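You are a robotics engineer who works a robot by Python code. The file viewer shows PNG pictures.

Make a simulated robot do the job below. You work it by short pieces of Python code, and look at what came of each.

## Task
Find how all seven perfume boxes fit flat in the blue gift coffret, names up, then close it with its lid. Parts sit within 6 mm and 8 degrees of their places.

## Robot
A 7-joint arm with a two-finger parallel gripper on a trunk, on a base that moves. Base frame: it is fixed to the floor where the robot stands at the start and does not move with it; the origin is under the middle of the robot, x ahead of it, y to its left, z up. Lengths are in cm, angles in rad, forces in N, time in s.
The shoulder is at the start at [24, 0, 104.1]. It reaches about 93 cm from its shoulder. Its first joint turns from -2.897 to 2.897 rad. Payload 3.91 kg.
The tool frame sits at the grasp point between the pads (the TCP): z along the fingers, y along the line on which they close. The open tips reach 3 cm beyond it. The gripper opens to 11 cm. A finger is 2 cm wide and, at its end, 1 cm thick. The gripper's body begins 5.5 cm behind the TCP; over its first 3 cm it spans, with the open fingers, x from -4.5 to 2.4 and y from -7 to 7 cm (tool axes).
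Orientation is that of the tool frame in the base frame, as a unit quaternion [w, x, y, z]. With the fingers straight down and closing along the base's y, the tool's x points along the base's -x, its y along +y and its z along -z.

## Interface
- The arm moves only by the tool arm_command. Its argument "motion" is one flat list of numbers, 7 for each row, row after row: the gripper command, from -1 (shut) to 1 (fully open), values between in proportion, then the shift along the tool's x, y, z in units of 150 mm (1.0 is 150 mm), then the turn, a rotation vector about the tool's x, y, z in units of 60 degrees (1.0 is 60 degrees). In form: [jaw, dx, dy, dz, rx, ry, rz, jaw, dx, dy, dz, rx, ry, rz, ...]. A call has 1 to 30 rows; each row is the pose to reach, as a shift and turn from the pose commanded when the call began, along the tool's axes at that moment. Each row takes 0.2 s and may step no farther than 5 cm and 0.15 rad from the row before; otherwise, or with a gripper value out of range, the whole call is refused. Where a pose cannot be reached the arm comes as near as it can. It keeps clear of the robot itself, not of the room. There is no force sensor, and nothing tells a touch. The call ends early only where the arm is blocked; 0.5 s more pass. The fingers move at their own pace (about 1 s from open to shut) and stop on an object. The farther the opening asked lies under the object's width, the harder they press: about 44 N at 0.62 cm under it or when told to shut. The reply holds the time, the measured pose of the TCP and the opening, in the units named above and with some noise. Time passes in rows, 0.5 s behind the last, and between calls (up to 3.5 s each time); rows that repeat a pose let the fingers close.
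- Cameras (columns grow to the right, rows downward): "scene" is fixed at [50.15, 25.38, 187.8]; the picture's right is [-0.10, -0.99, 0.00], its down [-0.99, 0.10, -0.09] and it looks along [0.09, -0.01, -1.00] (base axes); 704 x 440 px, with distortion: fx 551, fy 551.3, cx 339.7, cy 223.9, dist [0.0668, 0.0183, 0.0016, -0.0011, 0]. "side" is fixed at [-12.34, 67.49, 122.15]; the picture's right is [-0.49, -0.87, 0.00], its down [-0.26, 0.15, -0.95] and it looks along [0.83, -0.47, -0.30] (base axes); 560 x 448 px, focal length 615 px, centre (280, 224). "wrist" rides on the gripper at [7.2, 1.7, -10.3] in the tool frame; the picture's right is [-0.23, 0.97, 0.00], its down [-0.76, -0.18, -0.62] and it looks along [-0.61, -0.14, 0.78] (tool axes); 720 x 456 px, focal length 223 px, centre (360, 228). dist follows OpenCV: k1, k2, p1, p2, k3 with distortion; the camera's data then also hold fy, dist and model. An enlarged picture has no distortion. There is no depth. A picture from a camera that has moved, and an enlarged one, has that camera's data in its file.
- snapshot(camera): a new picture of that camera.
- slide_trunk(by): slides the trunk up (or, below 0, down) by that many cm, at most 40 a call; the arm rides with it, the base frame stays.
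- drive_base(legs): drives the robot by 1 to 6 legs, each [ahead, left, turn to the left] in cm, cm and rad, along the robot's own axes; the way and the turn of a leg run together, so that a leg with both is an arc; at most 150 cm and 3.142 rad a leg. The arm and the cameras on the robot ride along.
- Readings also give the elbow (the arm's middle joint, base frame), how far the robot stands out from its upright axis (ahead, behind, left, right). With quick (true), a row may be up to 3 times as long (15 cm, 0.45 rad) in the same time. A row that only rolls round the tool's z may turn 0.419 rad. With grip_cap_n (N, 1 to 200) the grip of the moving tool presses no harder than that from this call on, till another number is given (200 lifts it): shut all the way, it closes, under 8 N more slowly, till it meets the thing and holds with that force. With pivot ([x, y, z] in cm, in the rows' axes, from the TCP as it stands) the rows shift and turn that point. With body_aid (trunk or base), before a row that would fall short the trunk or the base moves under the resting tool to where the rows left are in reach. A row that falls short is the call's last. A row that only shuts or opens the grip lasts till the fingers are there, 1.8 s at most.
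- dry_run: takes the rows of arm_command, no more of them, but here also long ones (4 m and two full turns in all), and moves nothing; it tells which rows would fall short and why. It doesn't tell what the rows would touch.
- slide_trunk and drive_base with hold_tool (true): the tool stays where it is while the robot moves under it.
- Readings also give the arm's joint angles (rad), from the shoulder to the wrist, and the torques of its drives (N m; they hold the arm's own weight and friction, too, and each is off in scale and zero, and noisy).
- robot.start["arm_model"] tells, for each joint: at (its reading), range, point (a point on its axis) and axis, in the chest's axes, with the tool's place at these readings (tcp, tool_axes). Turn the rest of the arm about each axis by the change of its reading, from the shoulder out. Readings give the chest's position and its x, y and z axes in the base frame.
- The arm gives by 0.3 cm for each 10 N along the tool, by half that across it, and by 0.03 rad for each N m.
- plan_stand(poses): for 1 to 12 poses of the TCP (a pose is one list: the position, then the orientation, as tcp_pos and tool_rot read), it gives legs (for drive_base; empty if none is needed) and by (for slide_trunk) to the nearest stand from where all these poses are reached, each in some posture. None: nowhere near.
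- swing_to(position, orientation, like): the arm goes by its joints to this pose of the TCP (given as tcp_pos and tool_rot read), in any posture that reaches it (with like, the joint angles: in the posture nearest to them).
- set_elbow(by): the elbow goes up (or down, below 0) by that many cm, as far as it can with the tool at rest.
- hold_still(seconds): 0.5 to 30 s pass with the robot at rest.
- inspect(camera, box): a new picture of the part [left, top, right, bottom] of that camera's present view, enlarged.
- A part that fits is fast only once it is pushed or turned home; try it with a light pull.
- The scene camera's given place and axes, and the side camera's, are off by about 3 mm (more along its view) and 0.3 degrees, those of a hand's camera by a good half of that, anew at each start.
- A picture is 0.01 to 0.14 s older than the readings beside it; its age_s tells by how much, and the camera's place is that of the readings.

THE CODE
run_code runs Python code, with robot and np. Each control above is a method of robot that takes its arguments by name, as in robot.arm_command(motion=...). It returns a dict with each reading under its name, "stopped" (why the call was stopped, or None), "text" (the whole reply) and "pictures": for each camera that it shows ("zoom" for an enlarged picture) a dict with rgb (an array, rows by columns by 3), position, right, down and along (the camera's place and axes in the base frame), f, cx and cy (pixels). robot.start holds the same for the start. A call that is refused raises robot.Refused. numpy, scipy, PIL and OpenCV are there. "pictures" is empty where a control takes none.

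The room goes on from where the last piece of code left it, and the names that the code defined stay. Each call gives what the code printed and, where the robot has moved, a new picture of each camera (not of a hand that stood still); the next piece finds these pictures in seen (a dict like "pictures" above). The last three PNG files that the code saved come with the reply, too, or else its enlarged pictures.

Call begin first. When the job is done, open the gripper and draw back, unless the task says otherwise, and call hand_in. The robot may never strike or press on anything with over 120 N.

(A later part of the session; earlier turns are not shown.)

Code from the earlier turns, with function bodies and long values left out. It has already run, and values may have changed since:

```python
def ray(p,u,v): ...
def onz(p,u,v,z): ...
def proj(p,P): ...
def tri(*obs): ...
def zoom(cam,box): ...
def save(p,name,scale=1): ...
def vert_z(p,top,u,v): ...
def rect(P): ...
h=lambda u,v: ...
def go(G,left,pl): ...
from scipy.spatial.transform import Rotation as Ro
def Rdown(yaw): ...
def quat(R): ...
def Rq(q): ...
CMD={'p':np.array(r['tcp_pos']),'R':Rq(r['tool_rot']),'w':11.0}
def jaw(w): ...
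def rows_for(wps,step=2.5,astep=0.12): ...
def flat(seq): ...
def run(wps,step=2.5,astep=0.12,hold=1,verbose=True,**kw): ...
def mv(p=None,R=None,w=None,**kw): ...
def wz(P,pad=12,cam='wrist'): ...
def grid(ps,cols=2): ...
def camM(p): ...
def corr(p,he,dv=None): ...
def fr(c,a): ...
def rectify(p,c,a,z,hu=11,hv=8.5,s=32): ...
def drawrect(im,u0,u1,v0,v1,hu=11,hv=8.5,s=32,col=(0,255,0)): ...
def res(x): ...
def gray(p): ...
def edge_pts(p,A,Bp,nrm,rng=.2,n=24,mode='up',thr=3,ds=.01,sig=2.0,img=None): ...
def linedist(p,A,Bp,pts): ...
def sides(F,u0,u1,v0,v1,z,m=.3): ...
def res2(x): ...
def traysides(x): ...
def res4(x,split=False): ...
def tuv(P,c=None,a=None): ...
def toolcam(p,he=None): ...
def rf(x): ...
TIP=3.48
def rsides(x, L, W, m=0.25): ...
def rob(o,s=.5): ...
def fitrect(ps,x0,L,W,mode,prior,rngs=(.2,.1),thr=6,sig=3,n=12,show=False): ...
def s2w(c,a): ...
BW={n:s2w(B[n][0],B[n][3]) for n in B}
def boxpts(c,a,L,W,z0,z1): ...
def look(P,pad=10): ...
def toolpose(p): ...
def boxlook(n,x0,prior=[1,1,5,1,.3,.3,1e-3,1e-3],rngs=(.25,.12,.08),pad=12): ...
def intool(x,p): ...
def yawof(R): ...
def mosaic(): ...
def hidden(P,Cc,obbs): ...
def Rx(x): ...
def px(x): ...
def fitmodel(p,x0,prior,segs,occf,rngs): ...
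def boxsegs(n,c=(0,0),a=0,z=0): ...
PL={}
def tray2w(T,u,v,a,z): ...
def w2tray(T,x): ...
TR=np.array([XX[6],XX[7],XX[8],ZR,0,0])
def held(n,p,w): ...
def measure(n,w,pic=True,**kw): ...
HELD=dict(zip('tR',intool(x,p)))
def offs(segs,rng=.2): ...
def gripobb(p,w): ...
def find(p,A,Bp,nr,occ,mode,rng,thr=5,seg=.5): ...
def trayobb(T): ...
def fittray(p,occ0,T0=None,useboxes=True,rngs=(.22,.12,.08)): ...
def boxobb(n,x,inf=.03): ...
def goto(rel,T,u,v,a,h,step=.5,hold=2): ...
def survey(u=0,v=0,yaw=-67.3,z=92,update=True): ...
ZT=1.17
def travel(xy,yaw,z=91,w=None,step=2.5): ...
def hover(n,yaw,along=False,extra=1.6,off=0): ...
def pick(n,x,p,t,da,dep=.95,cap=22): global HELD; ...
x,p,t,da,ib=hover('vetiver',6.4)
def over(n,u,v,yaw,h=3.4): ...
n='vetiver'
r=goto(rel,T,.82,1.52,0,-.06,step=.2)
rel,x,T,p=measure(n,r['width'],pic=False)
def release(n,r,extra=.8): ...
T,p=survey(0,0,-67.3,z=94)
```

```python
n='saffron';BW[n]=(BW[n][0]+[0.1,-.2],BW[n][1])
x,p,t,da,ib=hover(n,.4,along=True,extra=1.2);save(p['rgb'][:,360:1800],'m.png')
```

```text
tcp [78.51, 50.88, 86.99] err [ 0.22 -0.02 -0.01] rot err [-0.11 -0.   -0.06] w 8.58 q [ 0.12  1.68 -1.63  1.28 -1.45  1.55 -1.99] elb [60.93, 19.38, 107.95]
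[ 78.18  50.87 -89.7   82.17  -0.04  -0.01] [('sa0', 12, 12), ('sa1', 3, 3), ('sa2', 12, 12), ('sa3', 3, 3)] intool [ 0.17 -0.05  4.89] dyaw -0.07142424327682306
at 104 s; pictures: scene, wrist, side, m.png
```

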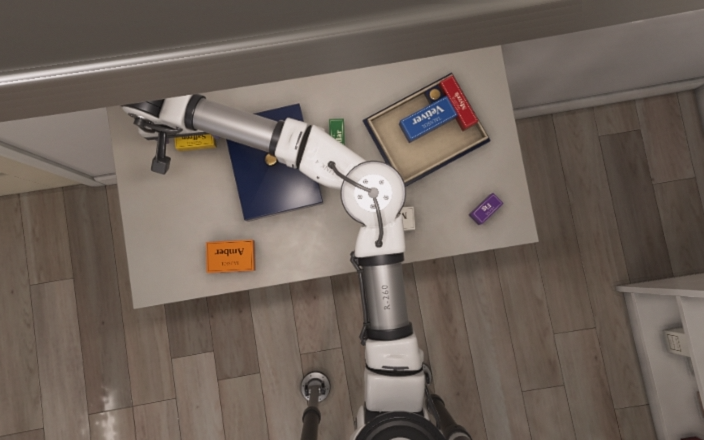

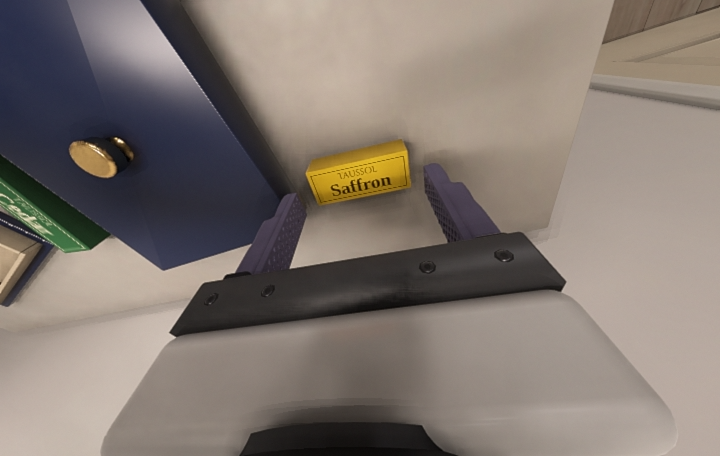

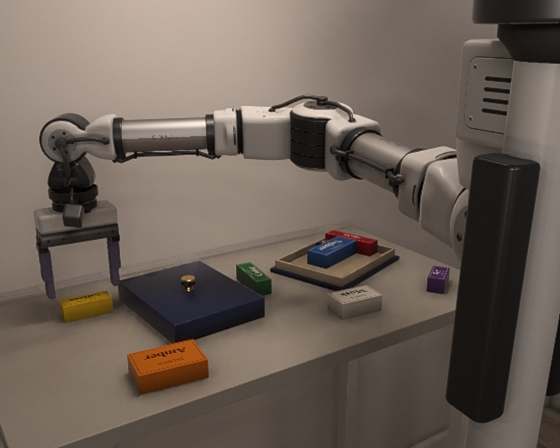

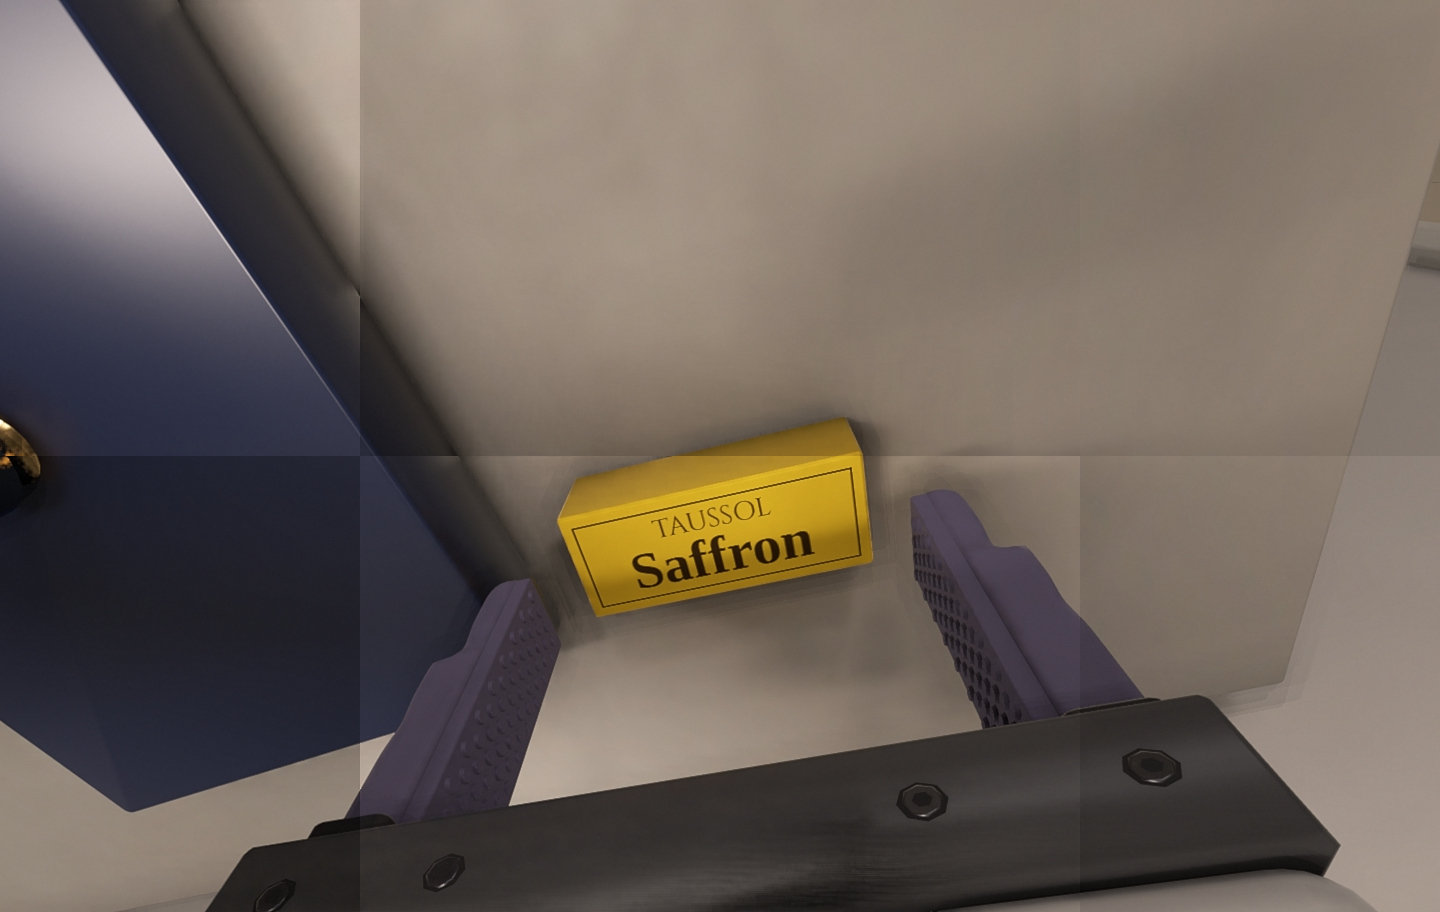

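```python
r=pick(n,x,p,t,da,dep=.9)
r,rel,x,T,p=over(n,-1.0,5.28,-157.3)
```

```text
w 8.58 [ 78.34  50.97 -89.67  82.19  -0.08  -0.02] intool [-0.    0.05  2.57] dyaw -0.09 [12, 3, 12, 3]
w 7.31 [ 78.35  50.93 -89.7   82.19  -0.17  -0.04] intool [-0.01  0.02  2.57] dyaw -0.11 [12, 3, 12, 3]
w 7.31 [ 78.23  50.91 -89.88  85.69  -0.79   0.03] intool [-0.24  0.02  2.58] dyaw -0.34 [7, 3, 6, 3]
tcp [80.55, 8.73, 88.93] err [-0.13  0.08 -0.05] rot err [ 0.13 -0.09 -0.1 ] w 7.31 q [ 0.95  1.84 -1.72  1.51 -1.29  1.44  0.13] elb [47.73, -6.45, 112.93]
box in tray u,v,yaw [-1.28  5.18  0.3 ] bottom over floor 3.44 tilt [0.92 0.23] intool [-0.26  0.02  2.54] | tray [ 76.09   5.54 -67.36  81.81   0.05   0.01] sig [0.   0.01 0.04 0.01]
[('sa0', 8, 9), ('sa1', 3, 3), ('sa2', 6, 6), ('sa3', 3, 3)] [('T0', 35, 35), ('T3', 7, 7), ('O0', 26, 29), ('O3', 6, 6), ('B1', 4, 4), ('my0', 6, 6), ('my1', 3, 3), ('my2', 14, 14), ('ve2', 13, 13), ('ve3', 2, 2)]
at 117 s; pictures: scene, wrist, side, m.png
```

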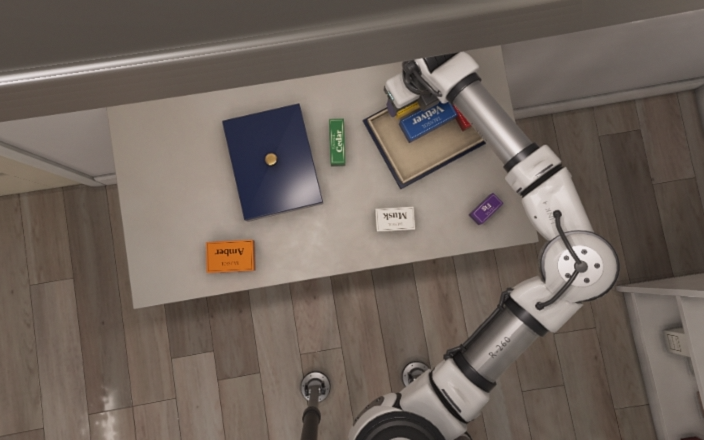

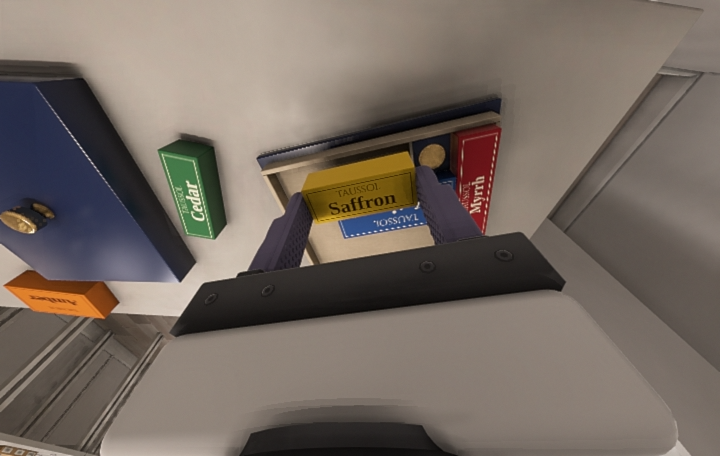

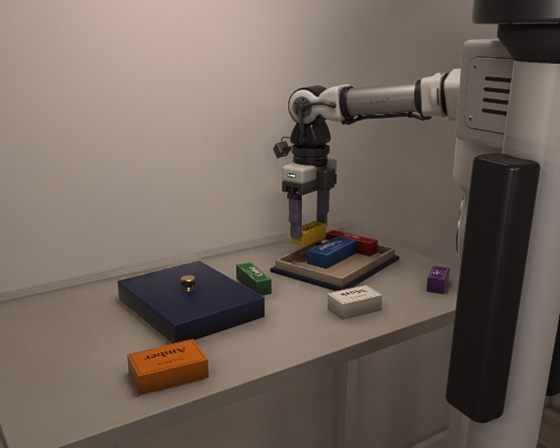

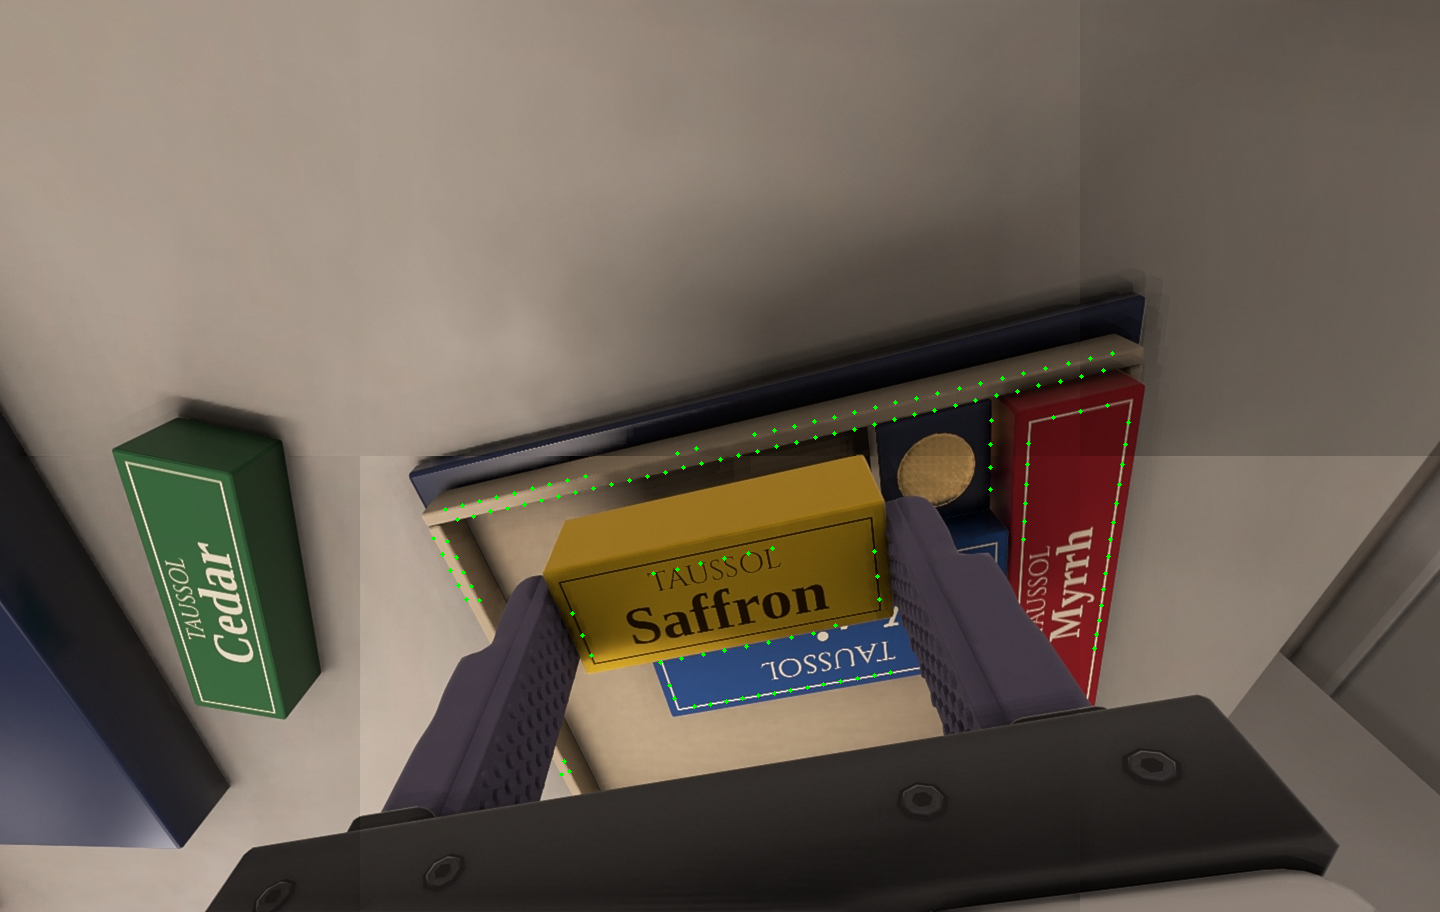

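```python
HELD['t']=np.array([-.01,.02,2.57]);HELD['R']=np.round(HELD['R'])
def pick(n,x,p,t,da,dep=.95,cap=22):
    global HELD
    assert abs(t[2]-4.9)<.35 and np.hypot(*t[:2])<.7 and abs(da)<2
    r=mv(p=CMD['p']+CMD['R']@[t[0],t[1],0],R=Ro.from_euler('z',da,degrees=True).as_matrix()@CMD['R'],hold=0,verbose=False)
    r=mv(p=CMD['p']+[0,0,-(t[2]-(TIP-dep))],step=.7,hold=2,verbose=False)
    def rep(x,p,ib): print('w',r['width'],x,'intool',intool(x,p)[0],'dyaw %.2f'%((x[2]-yawof(toolpose(p)[1])+45)%90-45),[i[1] for i in ib])
    p=mosaic();tp,tR=toolpose(p);P=tp+tR@[0,0,TIP-dep]
    x,ib,sb,ob=fitmodel(p,[P[0],P[1],x[2],P[2],0,0],[1,1,3,.15,.15,.15],boxsegs(n),lambda x,t:gripobb(p,r['width']),(.2,.12,.08));rep(x,p,ib)
    HELD=dict(zip('tR',intool(x,p)));assert abs(HELD['t'][1])<.2
    r=mv(w=0,hold=3,grip_cap_n=cap,verbose=False);p=mosaic();x,ib,_,_=held(n,p,r['width']);rep(x,p,ib);HELD=dict(zip('tR',intool(x,p)))
    r=mv(p=CMD['p']+[0,0,3.5],step=.7,hold=2,verbose=False);p=mosaic();x,ib,_,_=held(n,p,r['width']);rep(x,p,ib)
    HELD=dict(zip('tR',intool(x,p)));return r
rel,x,T,p=measure(n,r['width']);HELD=dict(zip('tR',intool(x,p)))
r=goto(rel,T,-1.0,5.28,0,3.1,step=.3);rel,x,T,p=measure(n,r['width'])
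```

```text
box in tray u,v,yaw [-1.28  5.44 -0.16] bottom over floor 3.41 tilt [-0.51  0.01] intool [-0.    0.02  2.57] | tray [ 76.09   5.55 -67.36  81.81   0.05  -0.01] sig [0.   0.01 0.04 0.01]
[('sa0', 12, 12), ('sa1', 3, 3), ('sa2', 12, 12), ('sa3', 3, 3)] [('T0', 35, 35), ('T3', 7, 7), ('O0', 27, 27), ('O3', 6, 6), ('B1', 4, 4), ('my0', 6, 6), ('my1', 3, 3), ('my2', 14, 14), ('ve2', 13, 13), ('ve3', 3, 3)]
box in tray u,v,yaw [-0.91  5.3  -0.15] bottom over floor 3.12 tilt [-0.57 -0.01] intool [-0.    0.02  2.57] | tray [ 76.05   5.57 -67.24  81.79   0.09  -0.01] sig [0.   0.01 0.05 0.01]
[('sa0', 12, 12), ('sa1', 3, 3), ('sa2', 12, 12), ('sa3', 3, 3)] [('T0', 35, 35), ('T3', 5, 5), ('O0', 29, 30), ('O3', 5, 5), ('B1', 4, 4), ('my0', 5, 5), ('my1', 3, 3), ('my2', 13, 13), ('ve2', 14, 14), ('ve3', 3, 3)]
at 118 s; pictures: scene, wrist, side, m.png
```

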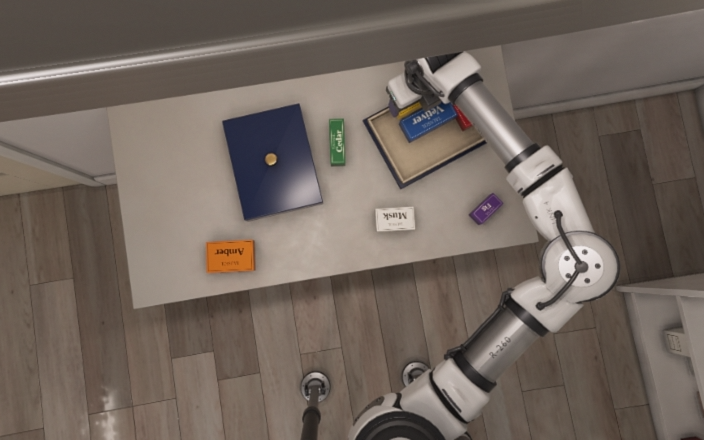

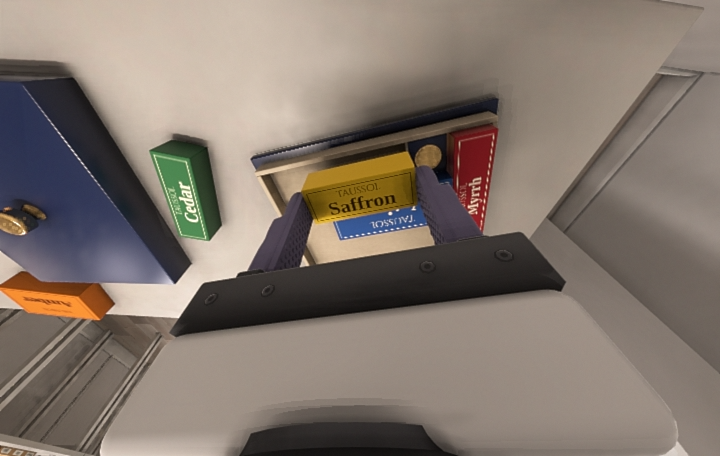

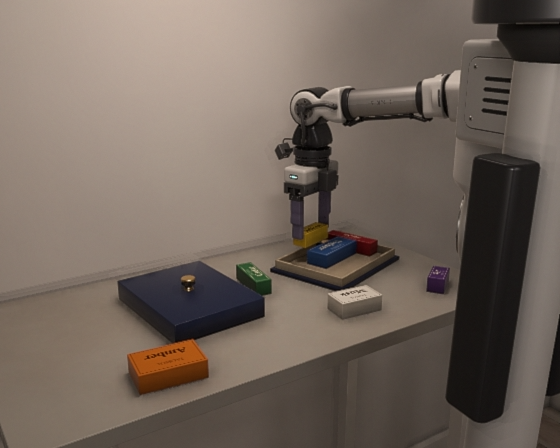

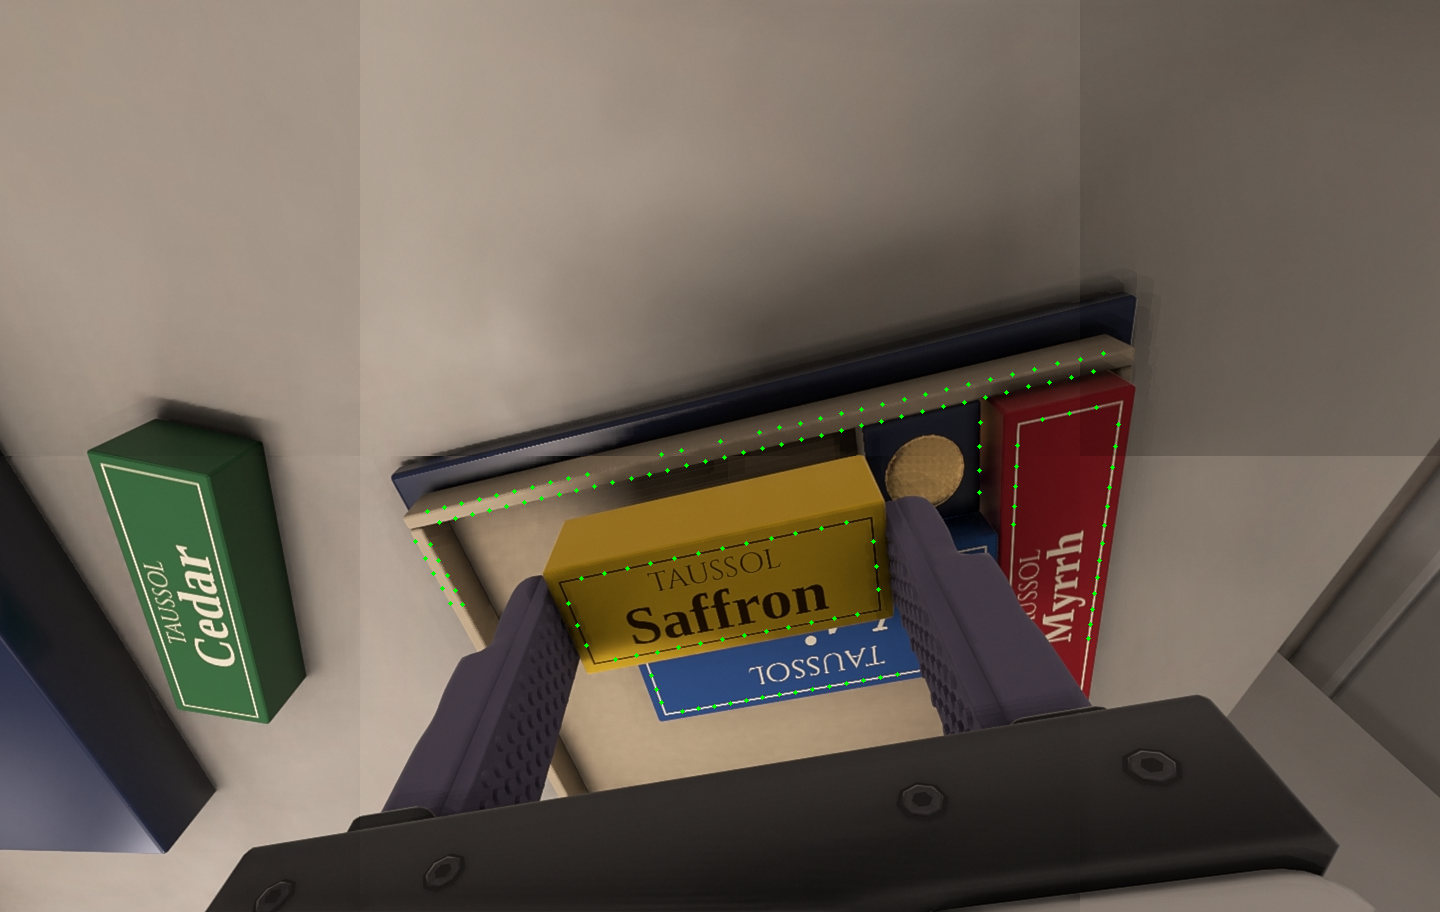

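```python
def stage(n,steps):
    global r,rel,x,T,p
    for i,(u,v,a,h) in enumerate(steps):
        r=goto(rel,T,u,v,a,h,step=.3);rel,x,T,p=measure(n,r['width'],pic=(i==len(steps)-1))
        d=intool(x,p)[0]-HELD['t']
        if abs(d).max()>.07 or rel[3]-ZT>h+.3: print('SHIFT',d);return False
    return True
stage(n,[(-.95,5.33,0,2.0),(-.95,5.27,0,1.1),(-.72,5.3,0,.3)])
```

```text
box in tray u,v,yaw [-0.94  5.34 -0.18] bottom over floor 2.04 tilt [-0.46 -0.08] intool [-0.    0.02  2.57] | tray [ 76.03   5.5  -67.16  81.95   0.09  -0.03] sig [0.   0.01 0.05 0.01]
box in tray u,v,yaw [-0.88  5.27  0.36] bottom over floor 1.09 tilt [-0.57 -0.03] intool [-0.    0.02  2.57] | tray [ 76.15   5.49 -67.22  81.93   0.12  -0.04] sig [0.   0.01 0.05 0.01]
box in tray u,v,yaw [-0.7   5.18 -0.18] bottom over floor 0.31 tilt [-0.53 -0.06] intool [-0.    0.02  2.57] | tray [ 76.03   5.45 -67.19  81.85  -0.05  -0.03] sig [0.   0.01 0.05 0.01]
[('sa0', 12, 12), ('sa1', 3, 3), ('sa2', 12, 12), ('sa3', 3, 3)] [('T0', 28, 35), ('T3', 5, 5), ('O0', 27, 29), ('O3', 6, 6), ('B1', 3, 3), ('my0', 5, 5), ('my1', 3, 3), ('my2', 11, 11), ('ve3', 5, 5)]
at 121 s; pictures: scene, wrist, side, m.png
```

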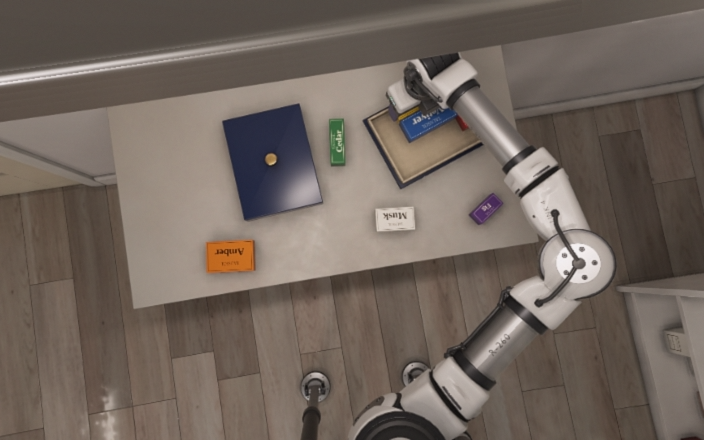

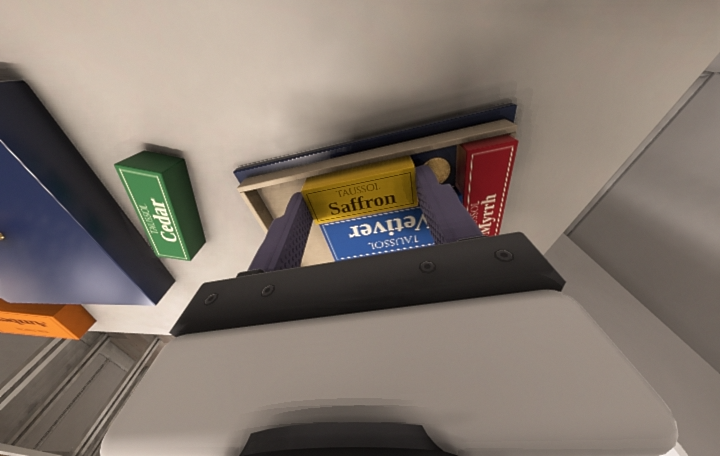

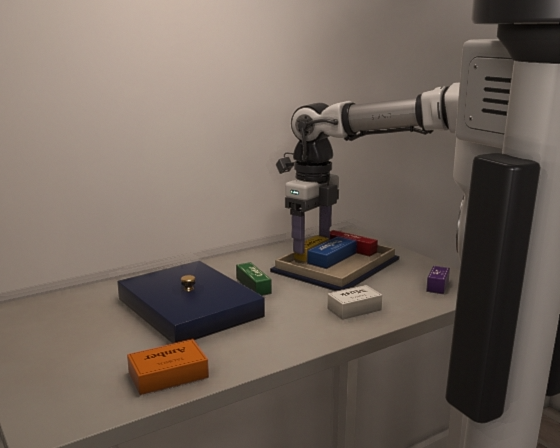

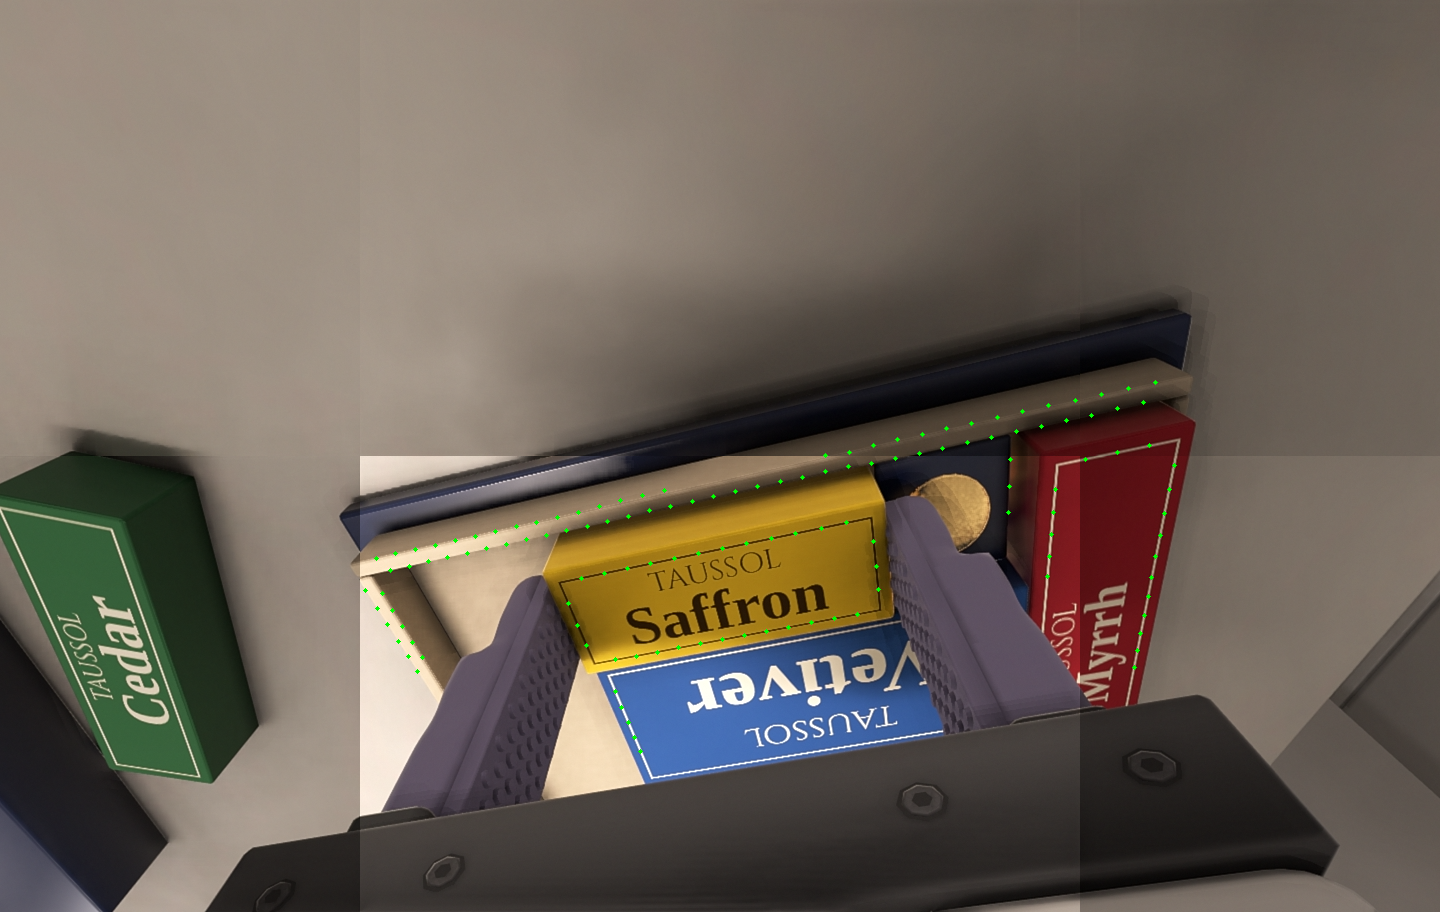

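```python
r=goto(rel,T,-.70,5.27,-.1,-.03,step=.2);rel,x,T,p=measure(n,r['width'],pic=False)
release(n,r)
T,p=survey(0,0,-67.3,z=94)
```

```text
box in tray u,v,yaw [-0.8   5.24 -0.15] bottom over floor 0.01 tilt [-0.51 -0.04] intool [-0.    0.02  2.57] | tray [ 76.05   5.47 -67.27  81.88  -0.06  -0.03] sig [0.   0.01 0.05 0.01]
box in tray u,v,yaw [-0.79  5.24 -0.13] bottom over floor -0.07 tilt [-0.45 -0.03] intool [0.   0.02 2.65] | tray [ 76.06   5.48 -67.27  81.88  -0.06  -0.04] sig [0.   0.01 0.05 0.01]
tray [ 76.13   5.49 -67.3   81.74  -0.1    0.05] [0.   0.   0.02 0.01] [('T0', 13, 13), ('T1', 5, 5), ('T2', 35, 35), ('T3', 26, 26), ('O0', 35, 35), ('O1', 3, 3), ('O2', 35, 35), ('O3', 19, 24), ('P0', 37, 37), ('P3', 21, 21)]
myrrh [ 7.58  1.54 89.62  1.2 ] tilt [ 0.47 -0.  ] sig [0.02 0.04 0.59 0.05] [18, 3, 18, 3]
vetiver [ 0.89  1.5  -0.01  1.14] tilt [ 0.03 -0.22] sig [0.01 0.01 0.09 0.04] [18, 6, 18, 6]
saffron [-0.75  5.29 -0.07  1.1 ] tilt [-0.18 -0.25] sig [0.02 0.02 0.19 0.08] [12, 3, 12, 3]
at 128 s; pictures: scene, wrist, side, s.png
```

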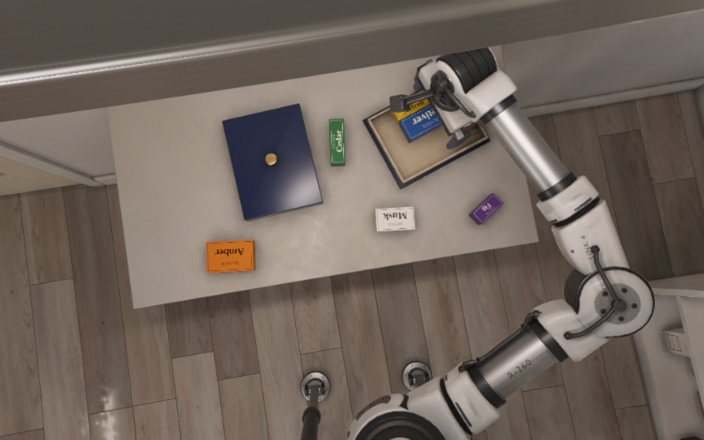

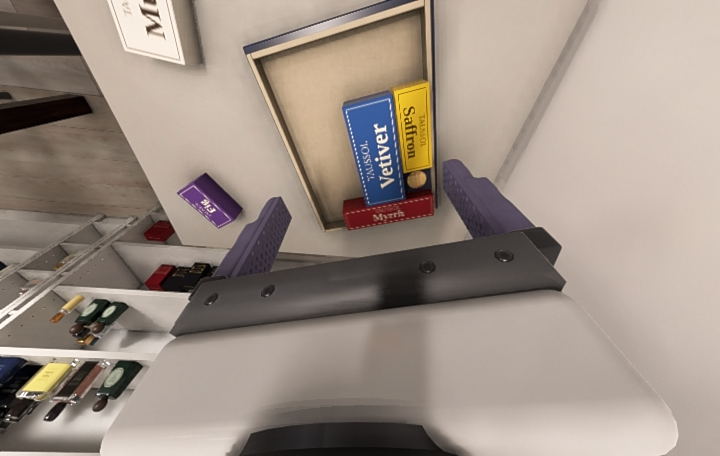

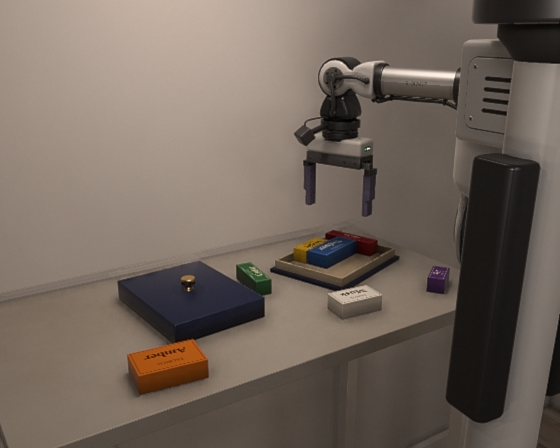

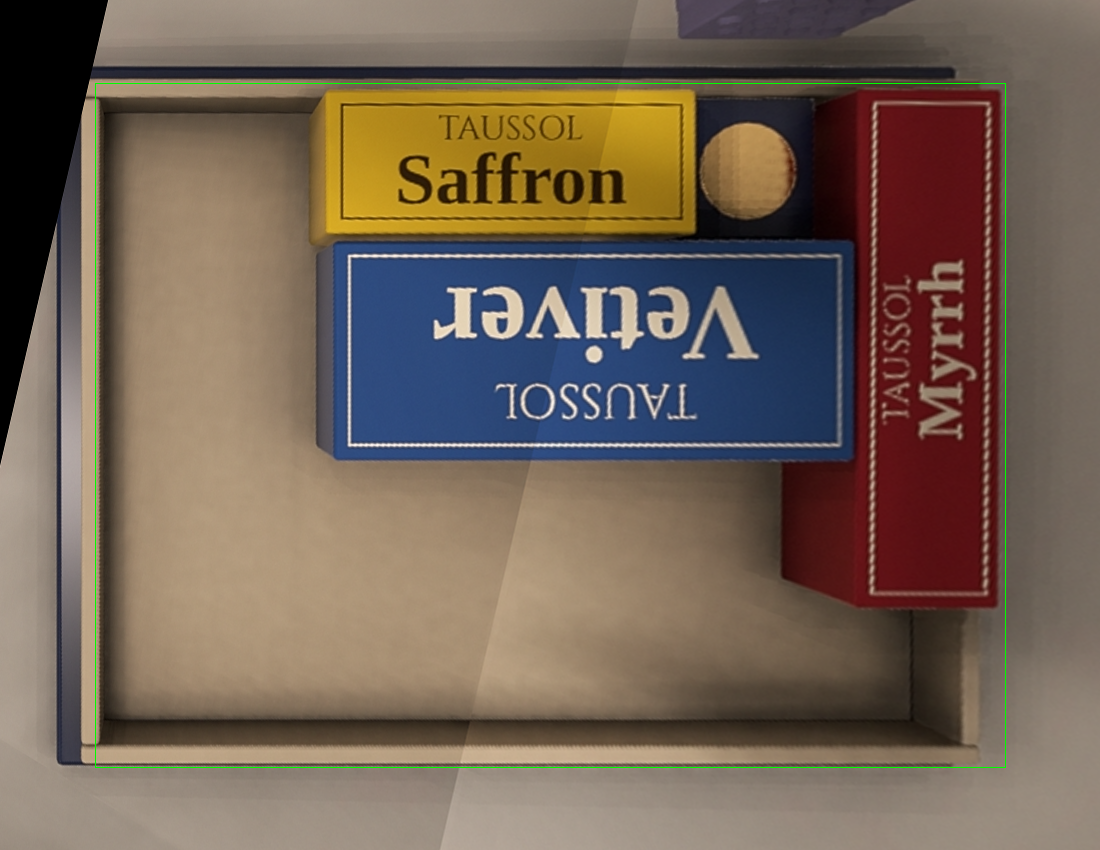

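```python
TR[:4]=[76.06,5.53,-67.28,81.8]
n='musk';BW[n]=(BW[n][0]+[0.1,0],BW[n][1])
x,p,t,da,ib=hover(n,-2.5,along=True,extra=1.6);save(p['rgb'][:,360:1800],'h.png')
assert min(i[1]/i[2] for i in ib)>.8 and len(ib)==4
r=pick(n,x,p,t,da,dep=.92)
r,rel,x,T,p=over(n,-6.78,2.75,-67.3)
```

```text
tcp [58.89, 13.8, 87.16] err [-0.08 -0.04  0.16] rot err [ 0.    0.11 -0.02] w 9.01 q [ 1.35  1.67 -1.5   2.33 -1.45  1.55 -2.12] elb [35.9, -13.94, 108.19]
[58.99 13.77 87.57 82.07  0.01 -0.  ] [('mu0', 12, 12), ('mu1', 6, 6), ('mu2', 12, 12), ('mu3', 6, 6)] intool [-0.1  -0.12  4.93] dyaw 0.07144713289400784
w 9.01 [58.87 13.77 87.66 82.15  0.05  0.01] intool [-0.1   0.06  2.65] dyaw 0.13 [12, 6, 12, 6]
w 7.32 [58.87 13.72 87.63 82.15  0.16  0.09] intool [-0.1   0.02  2.63] dyaw 0.10 [12, 6, 12, 6]
w 7.32 [59.06 13.67 87.59 85.59 -0.02  0.09] intool [-0.1   0.02  2.63] dyaw 0.10 [12, 6, 12, 6]
tcp [75.68, 13.04, 88.84] err [-0.25  0.11 -0.16] rot err [ 0.13 -0.22  0.05] w 7.32 q [ 1.02  1.77 -1.6   1.75 -1.38  1.5  -1.25] elb [46.32, -8.07, 111.0]
box in tray u,v,yaw [-7.06  2.71 90.09] bottom over floor 3.38 tilt [ 0.07 -0.3 ] intool [-0.1   0.02  2.63] | tray [ 76.03   5.63 -67.3   81.74  -0.12   0.03] sig [0.   0.01 0.05 0.02]
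[('mu0', 12, 12), ('mu1', 6, 6), ('mu2', 12, 12), ('mu3', 6, 6)] [('T2', 8, 8), ('T3', 26, 26), ('O0', 9, 9), ('O2', 9, 9), ('O3', 26, 26), ('P0', 11, 11), ('ve0', 6, 6), ('ve2', 6, 6), ('sa0', 5, 5), ('sa2', 5, 5)]
at 143 s; pictures: scene, wrist, side, h.png, m.png
```

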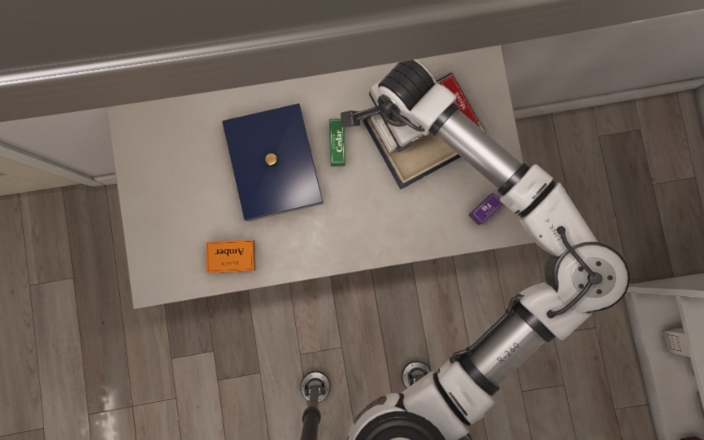

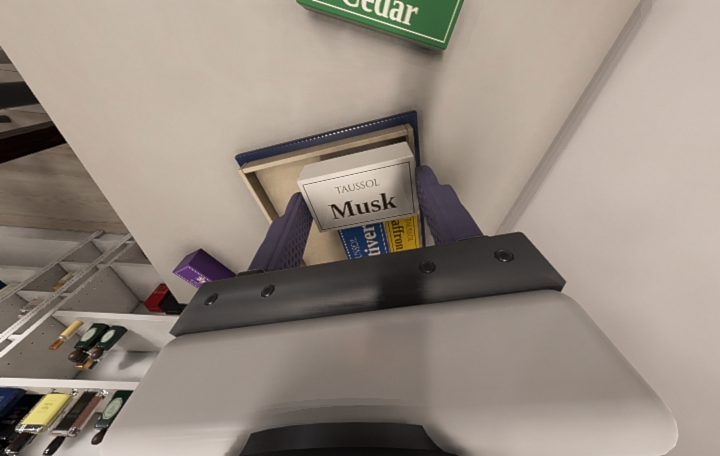

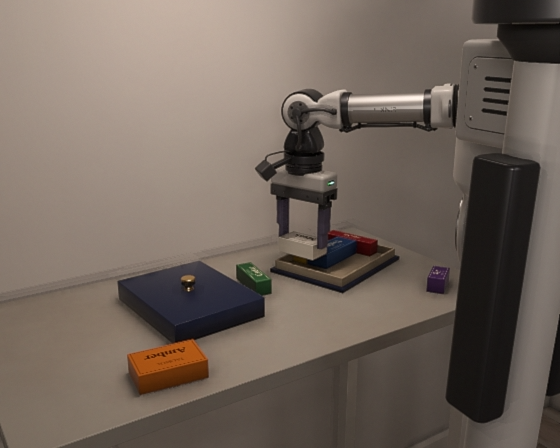

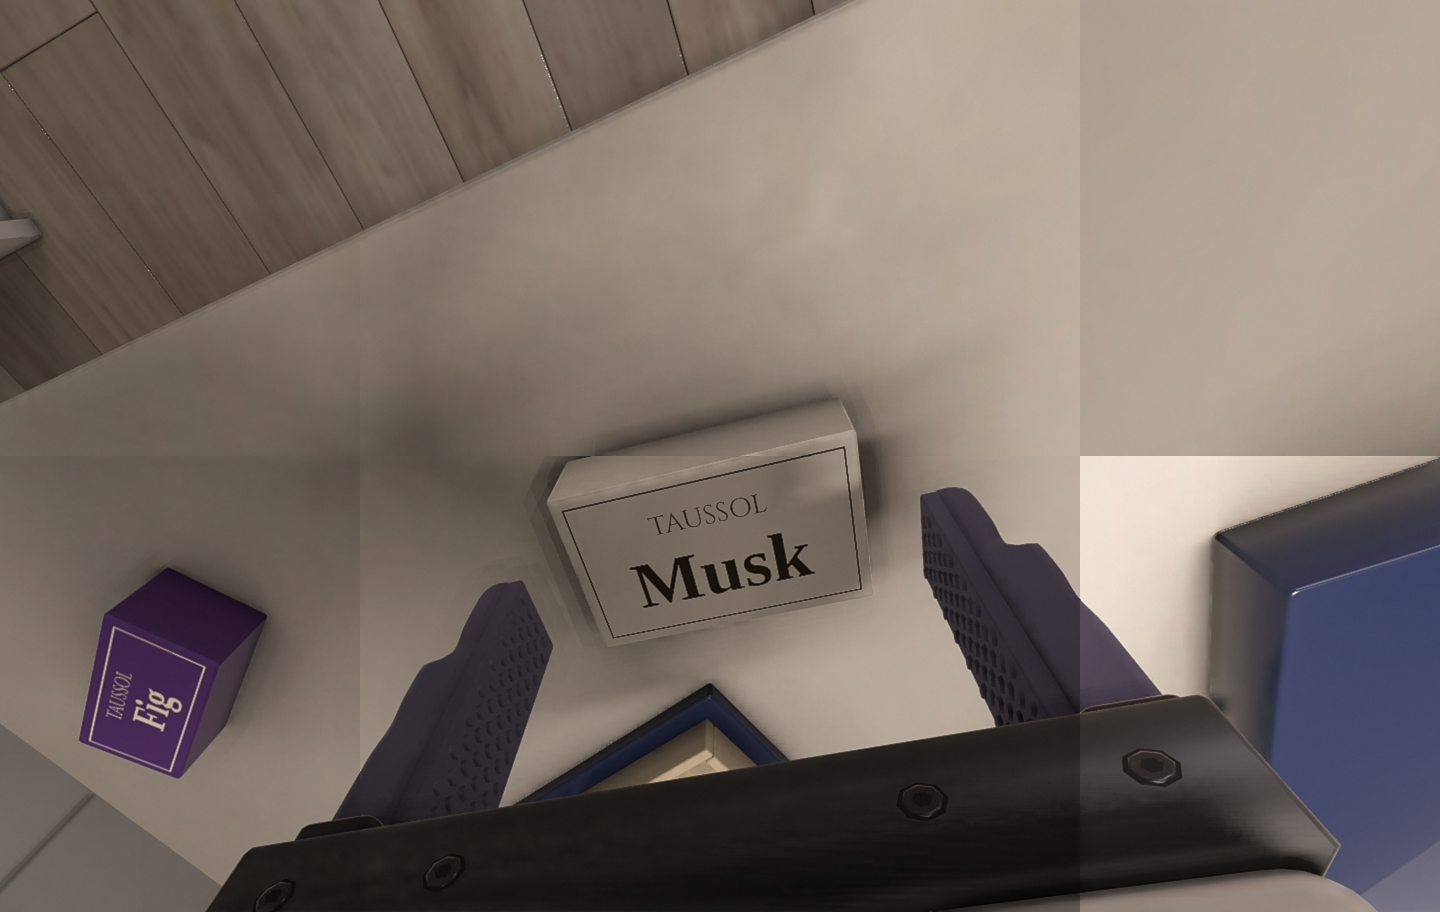

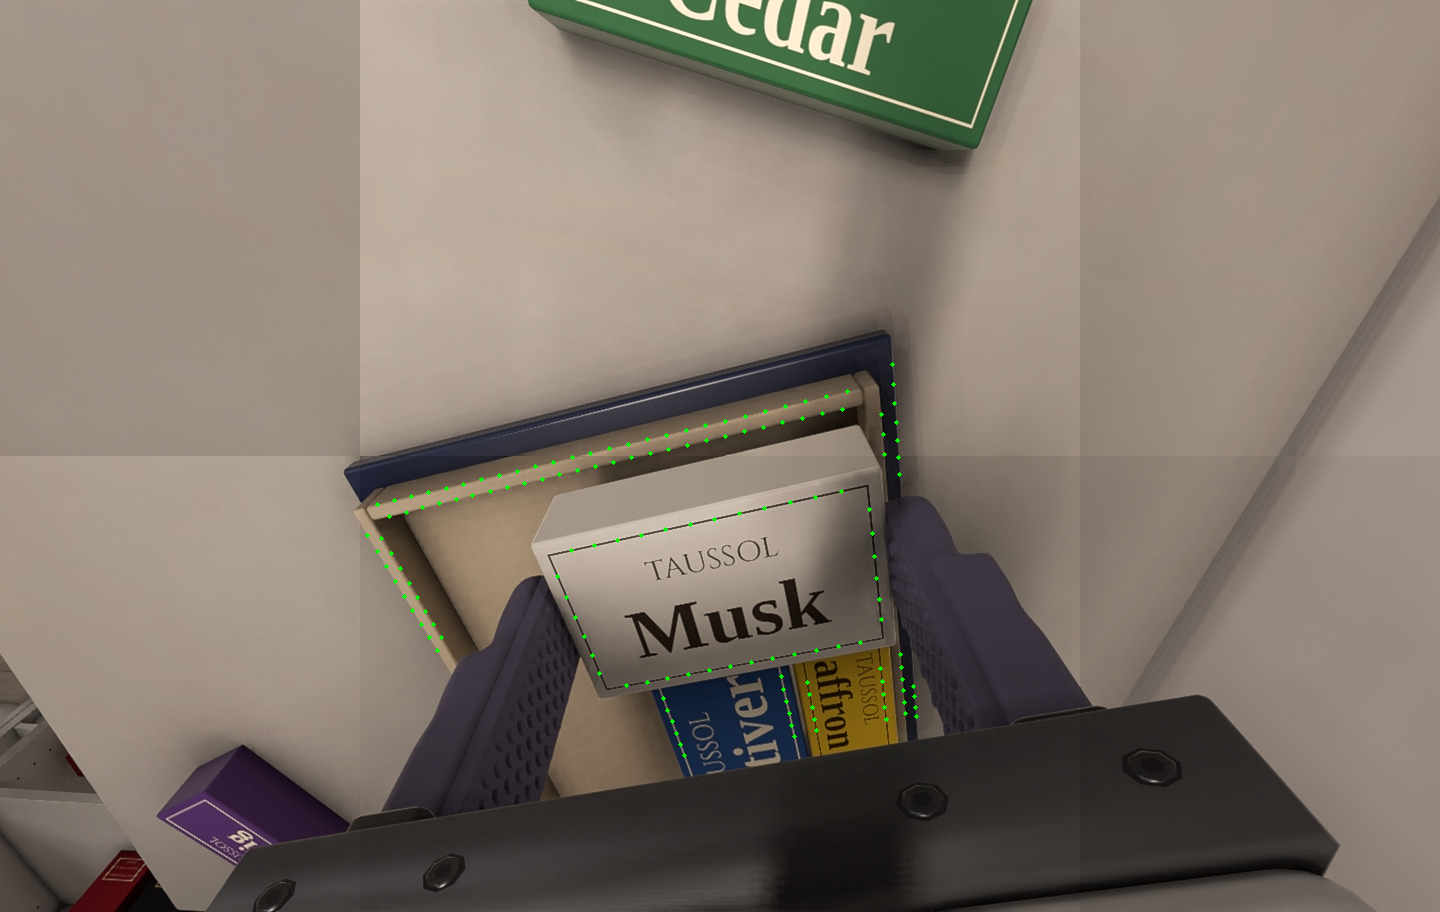

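```python
def stage(n,steps,tol=.07):
    global r,rel,x,T,p
    for i,s_ in enumerate(steps):
        u,v,a,h=s_[:4]
        for k in range(4):
            if abs((a-rel[2]+90)%180-90)<.3: a_=rel[2]
            else: a_=a
            r=goto(rel,T,u,v,a_,h,step=.3);rel,x,T,p=measure(n,r['width'],pic=(i==len(steps)-1))
            d=intool(x,p)[0]-HELD['t']
            if abs(d).max()>.07 or rel[3]-ZT>h+.3: print('SHIFT',d);return False
            if len(s_)<5 or (abs(rel[0]-u)<=s_[4] and abs(rel[1]-v)<=s_[5]): break
        else: print('not converged');return False
    return True
stage(n,[(-6.84,2.75,90,3.1,.08,.2),(-6.78,2.75,90,2.0,.06,.2),(-6.77,2.8,90,1.1),(-6.8,3.08,90,.3)])
```

```text
box in tray u,v,yaw [-6.79  2.69 90.09] bottom over floor 3.19 tilt [-0.03 -0.29] intool [-0.1   0.02  2.63] | tray [ 75.97   5.49 -67.28  81.77  -0.1    0.02] sig [0.   0.01 0.05 0.02]
box in tray u,v,yaw [-6.76  2.79 90.14] bottom over floor 2.57 tilt [-2.42 -0.49] intool [-0.07  0.01  2.59] | tray [ 76.09   5.48 -67.3   81.76  -0.11   0.01] sig [0.   0.01 0.05 0.02]
SHIFT [ 0.03 -0.   -0.04]
at 145 s; pictures: scene, wrist, side, 417_zoom.png, 418_zoom.png, 419_zoom.png
```

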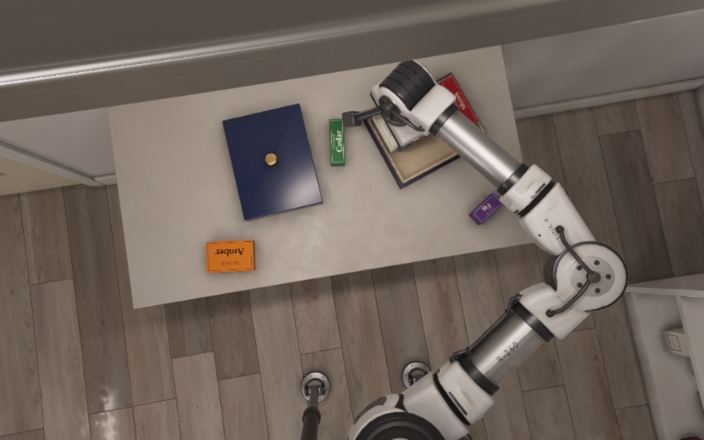

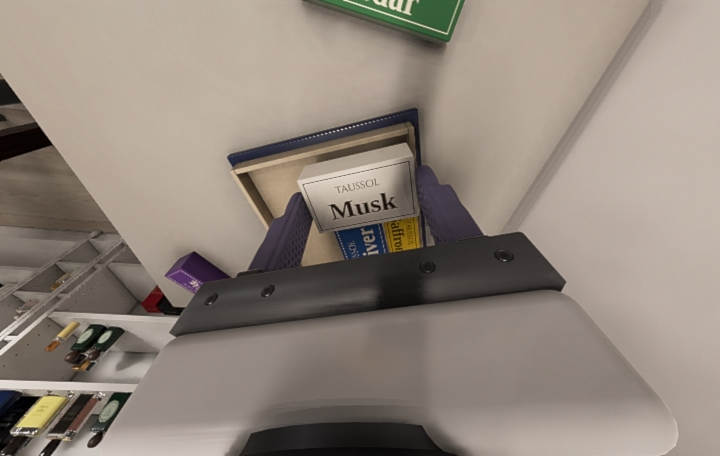

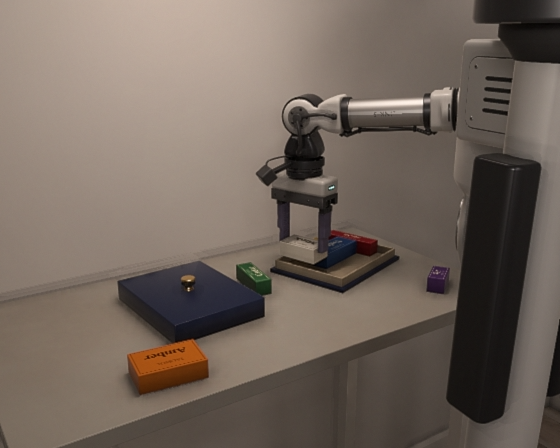

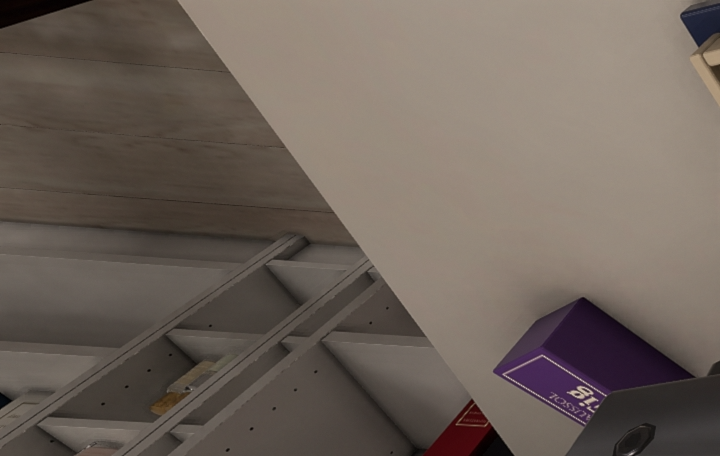

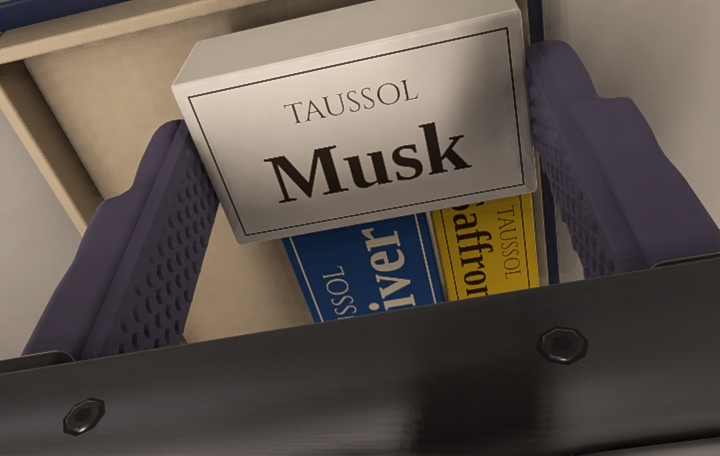

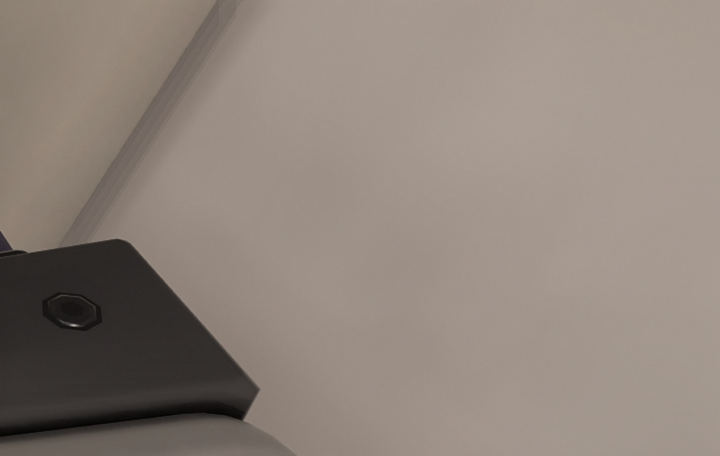

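```python
r=mv(p=CMD['p']+[0,0,1.2],step=.4,hold=2)
rel,x,T,p=measure(n,r['width']);HELD=dict(zip('tR',intool(x,p)))
zs=zoom('side',[255,215,355,295]);save(zs,'a.png',2)
```

```text
tcp [76.0, 12.75, 88.81] err [-0.11 -0.    0.08] rot err [ 0.16  0.03 -0.11] w 7.32 q [ 1.01  1.77 -1.61  1.74 -1.38  1.5  -1.26] elb [46.29, -7.98, 110.7]
box in tray u,v,yaw [-6.75  2.73 90.11] bottom over floor 3.29 tilt [-2.48 -0.28] intool [-0.06  0.02  2.57] | tray [ 75.99   5.5  -67.26  81.74  -0.07  -0.02] sig [0.   0.01 0.05 0.02]
[('mu0', 12, 12), ('mu1', 6, 6), ('mu2', 12, 12), ('mu3', 6, 6)] [('T2', 8, 8), ('T3', 26, 26), ('O0', 10, 10), ('O2', 9, 9), ('O3', 26, 26), ('P0', 11, 11), ('ve0', 5, 5), ('ve2', 5, 5), ('sa0', 5, 5), ('sa2', 5, 5)]
at 146 s; pictures: scene, wrist, side, m.png, a.png
```

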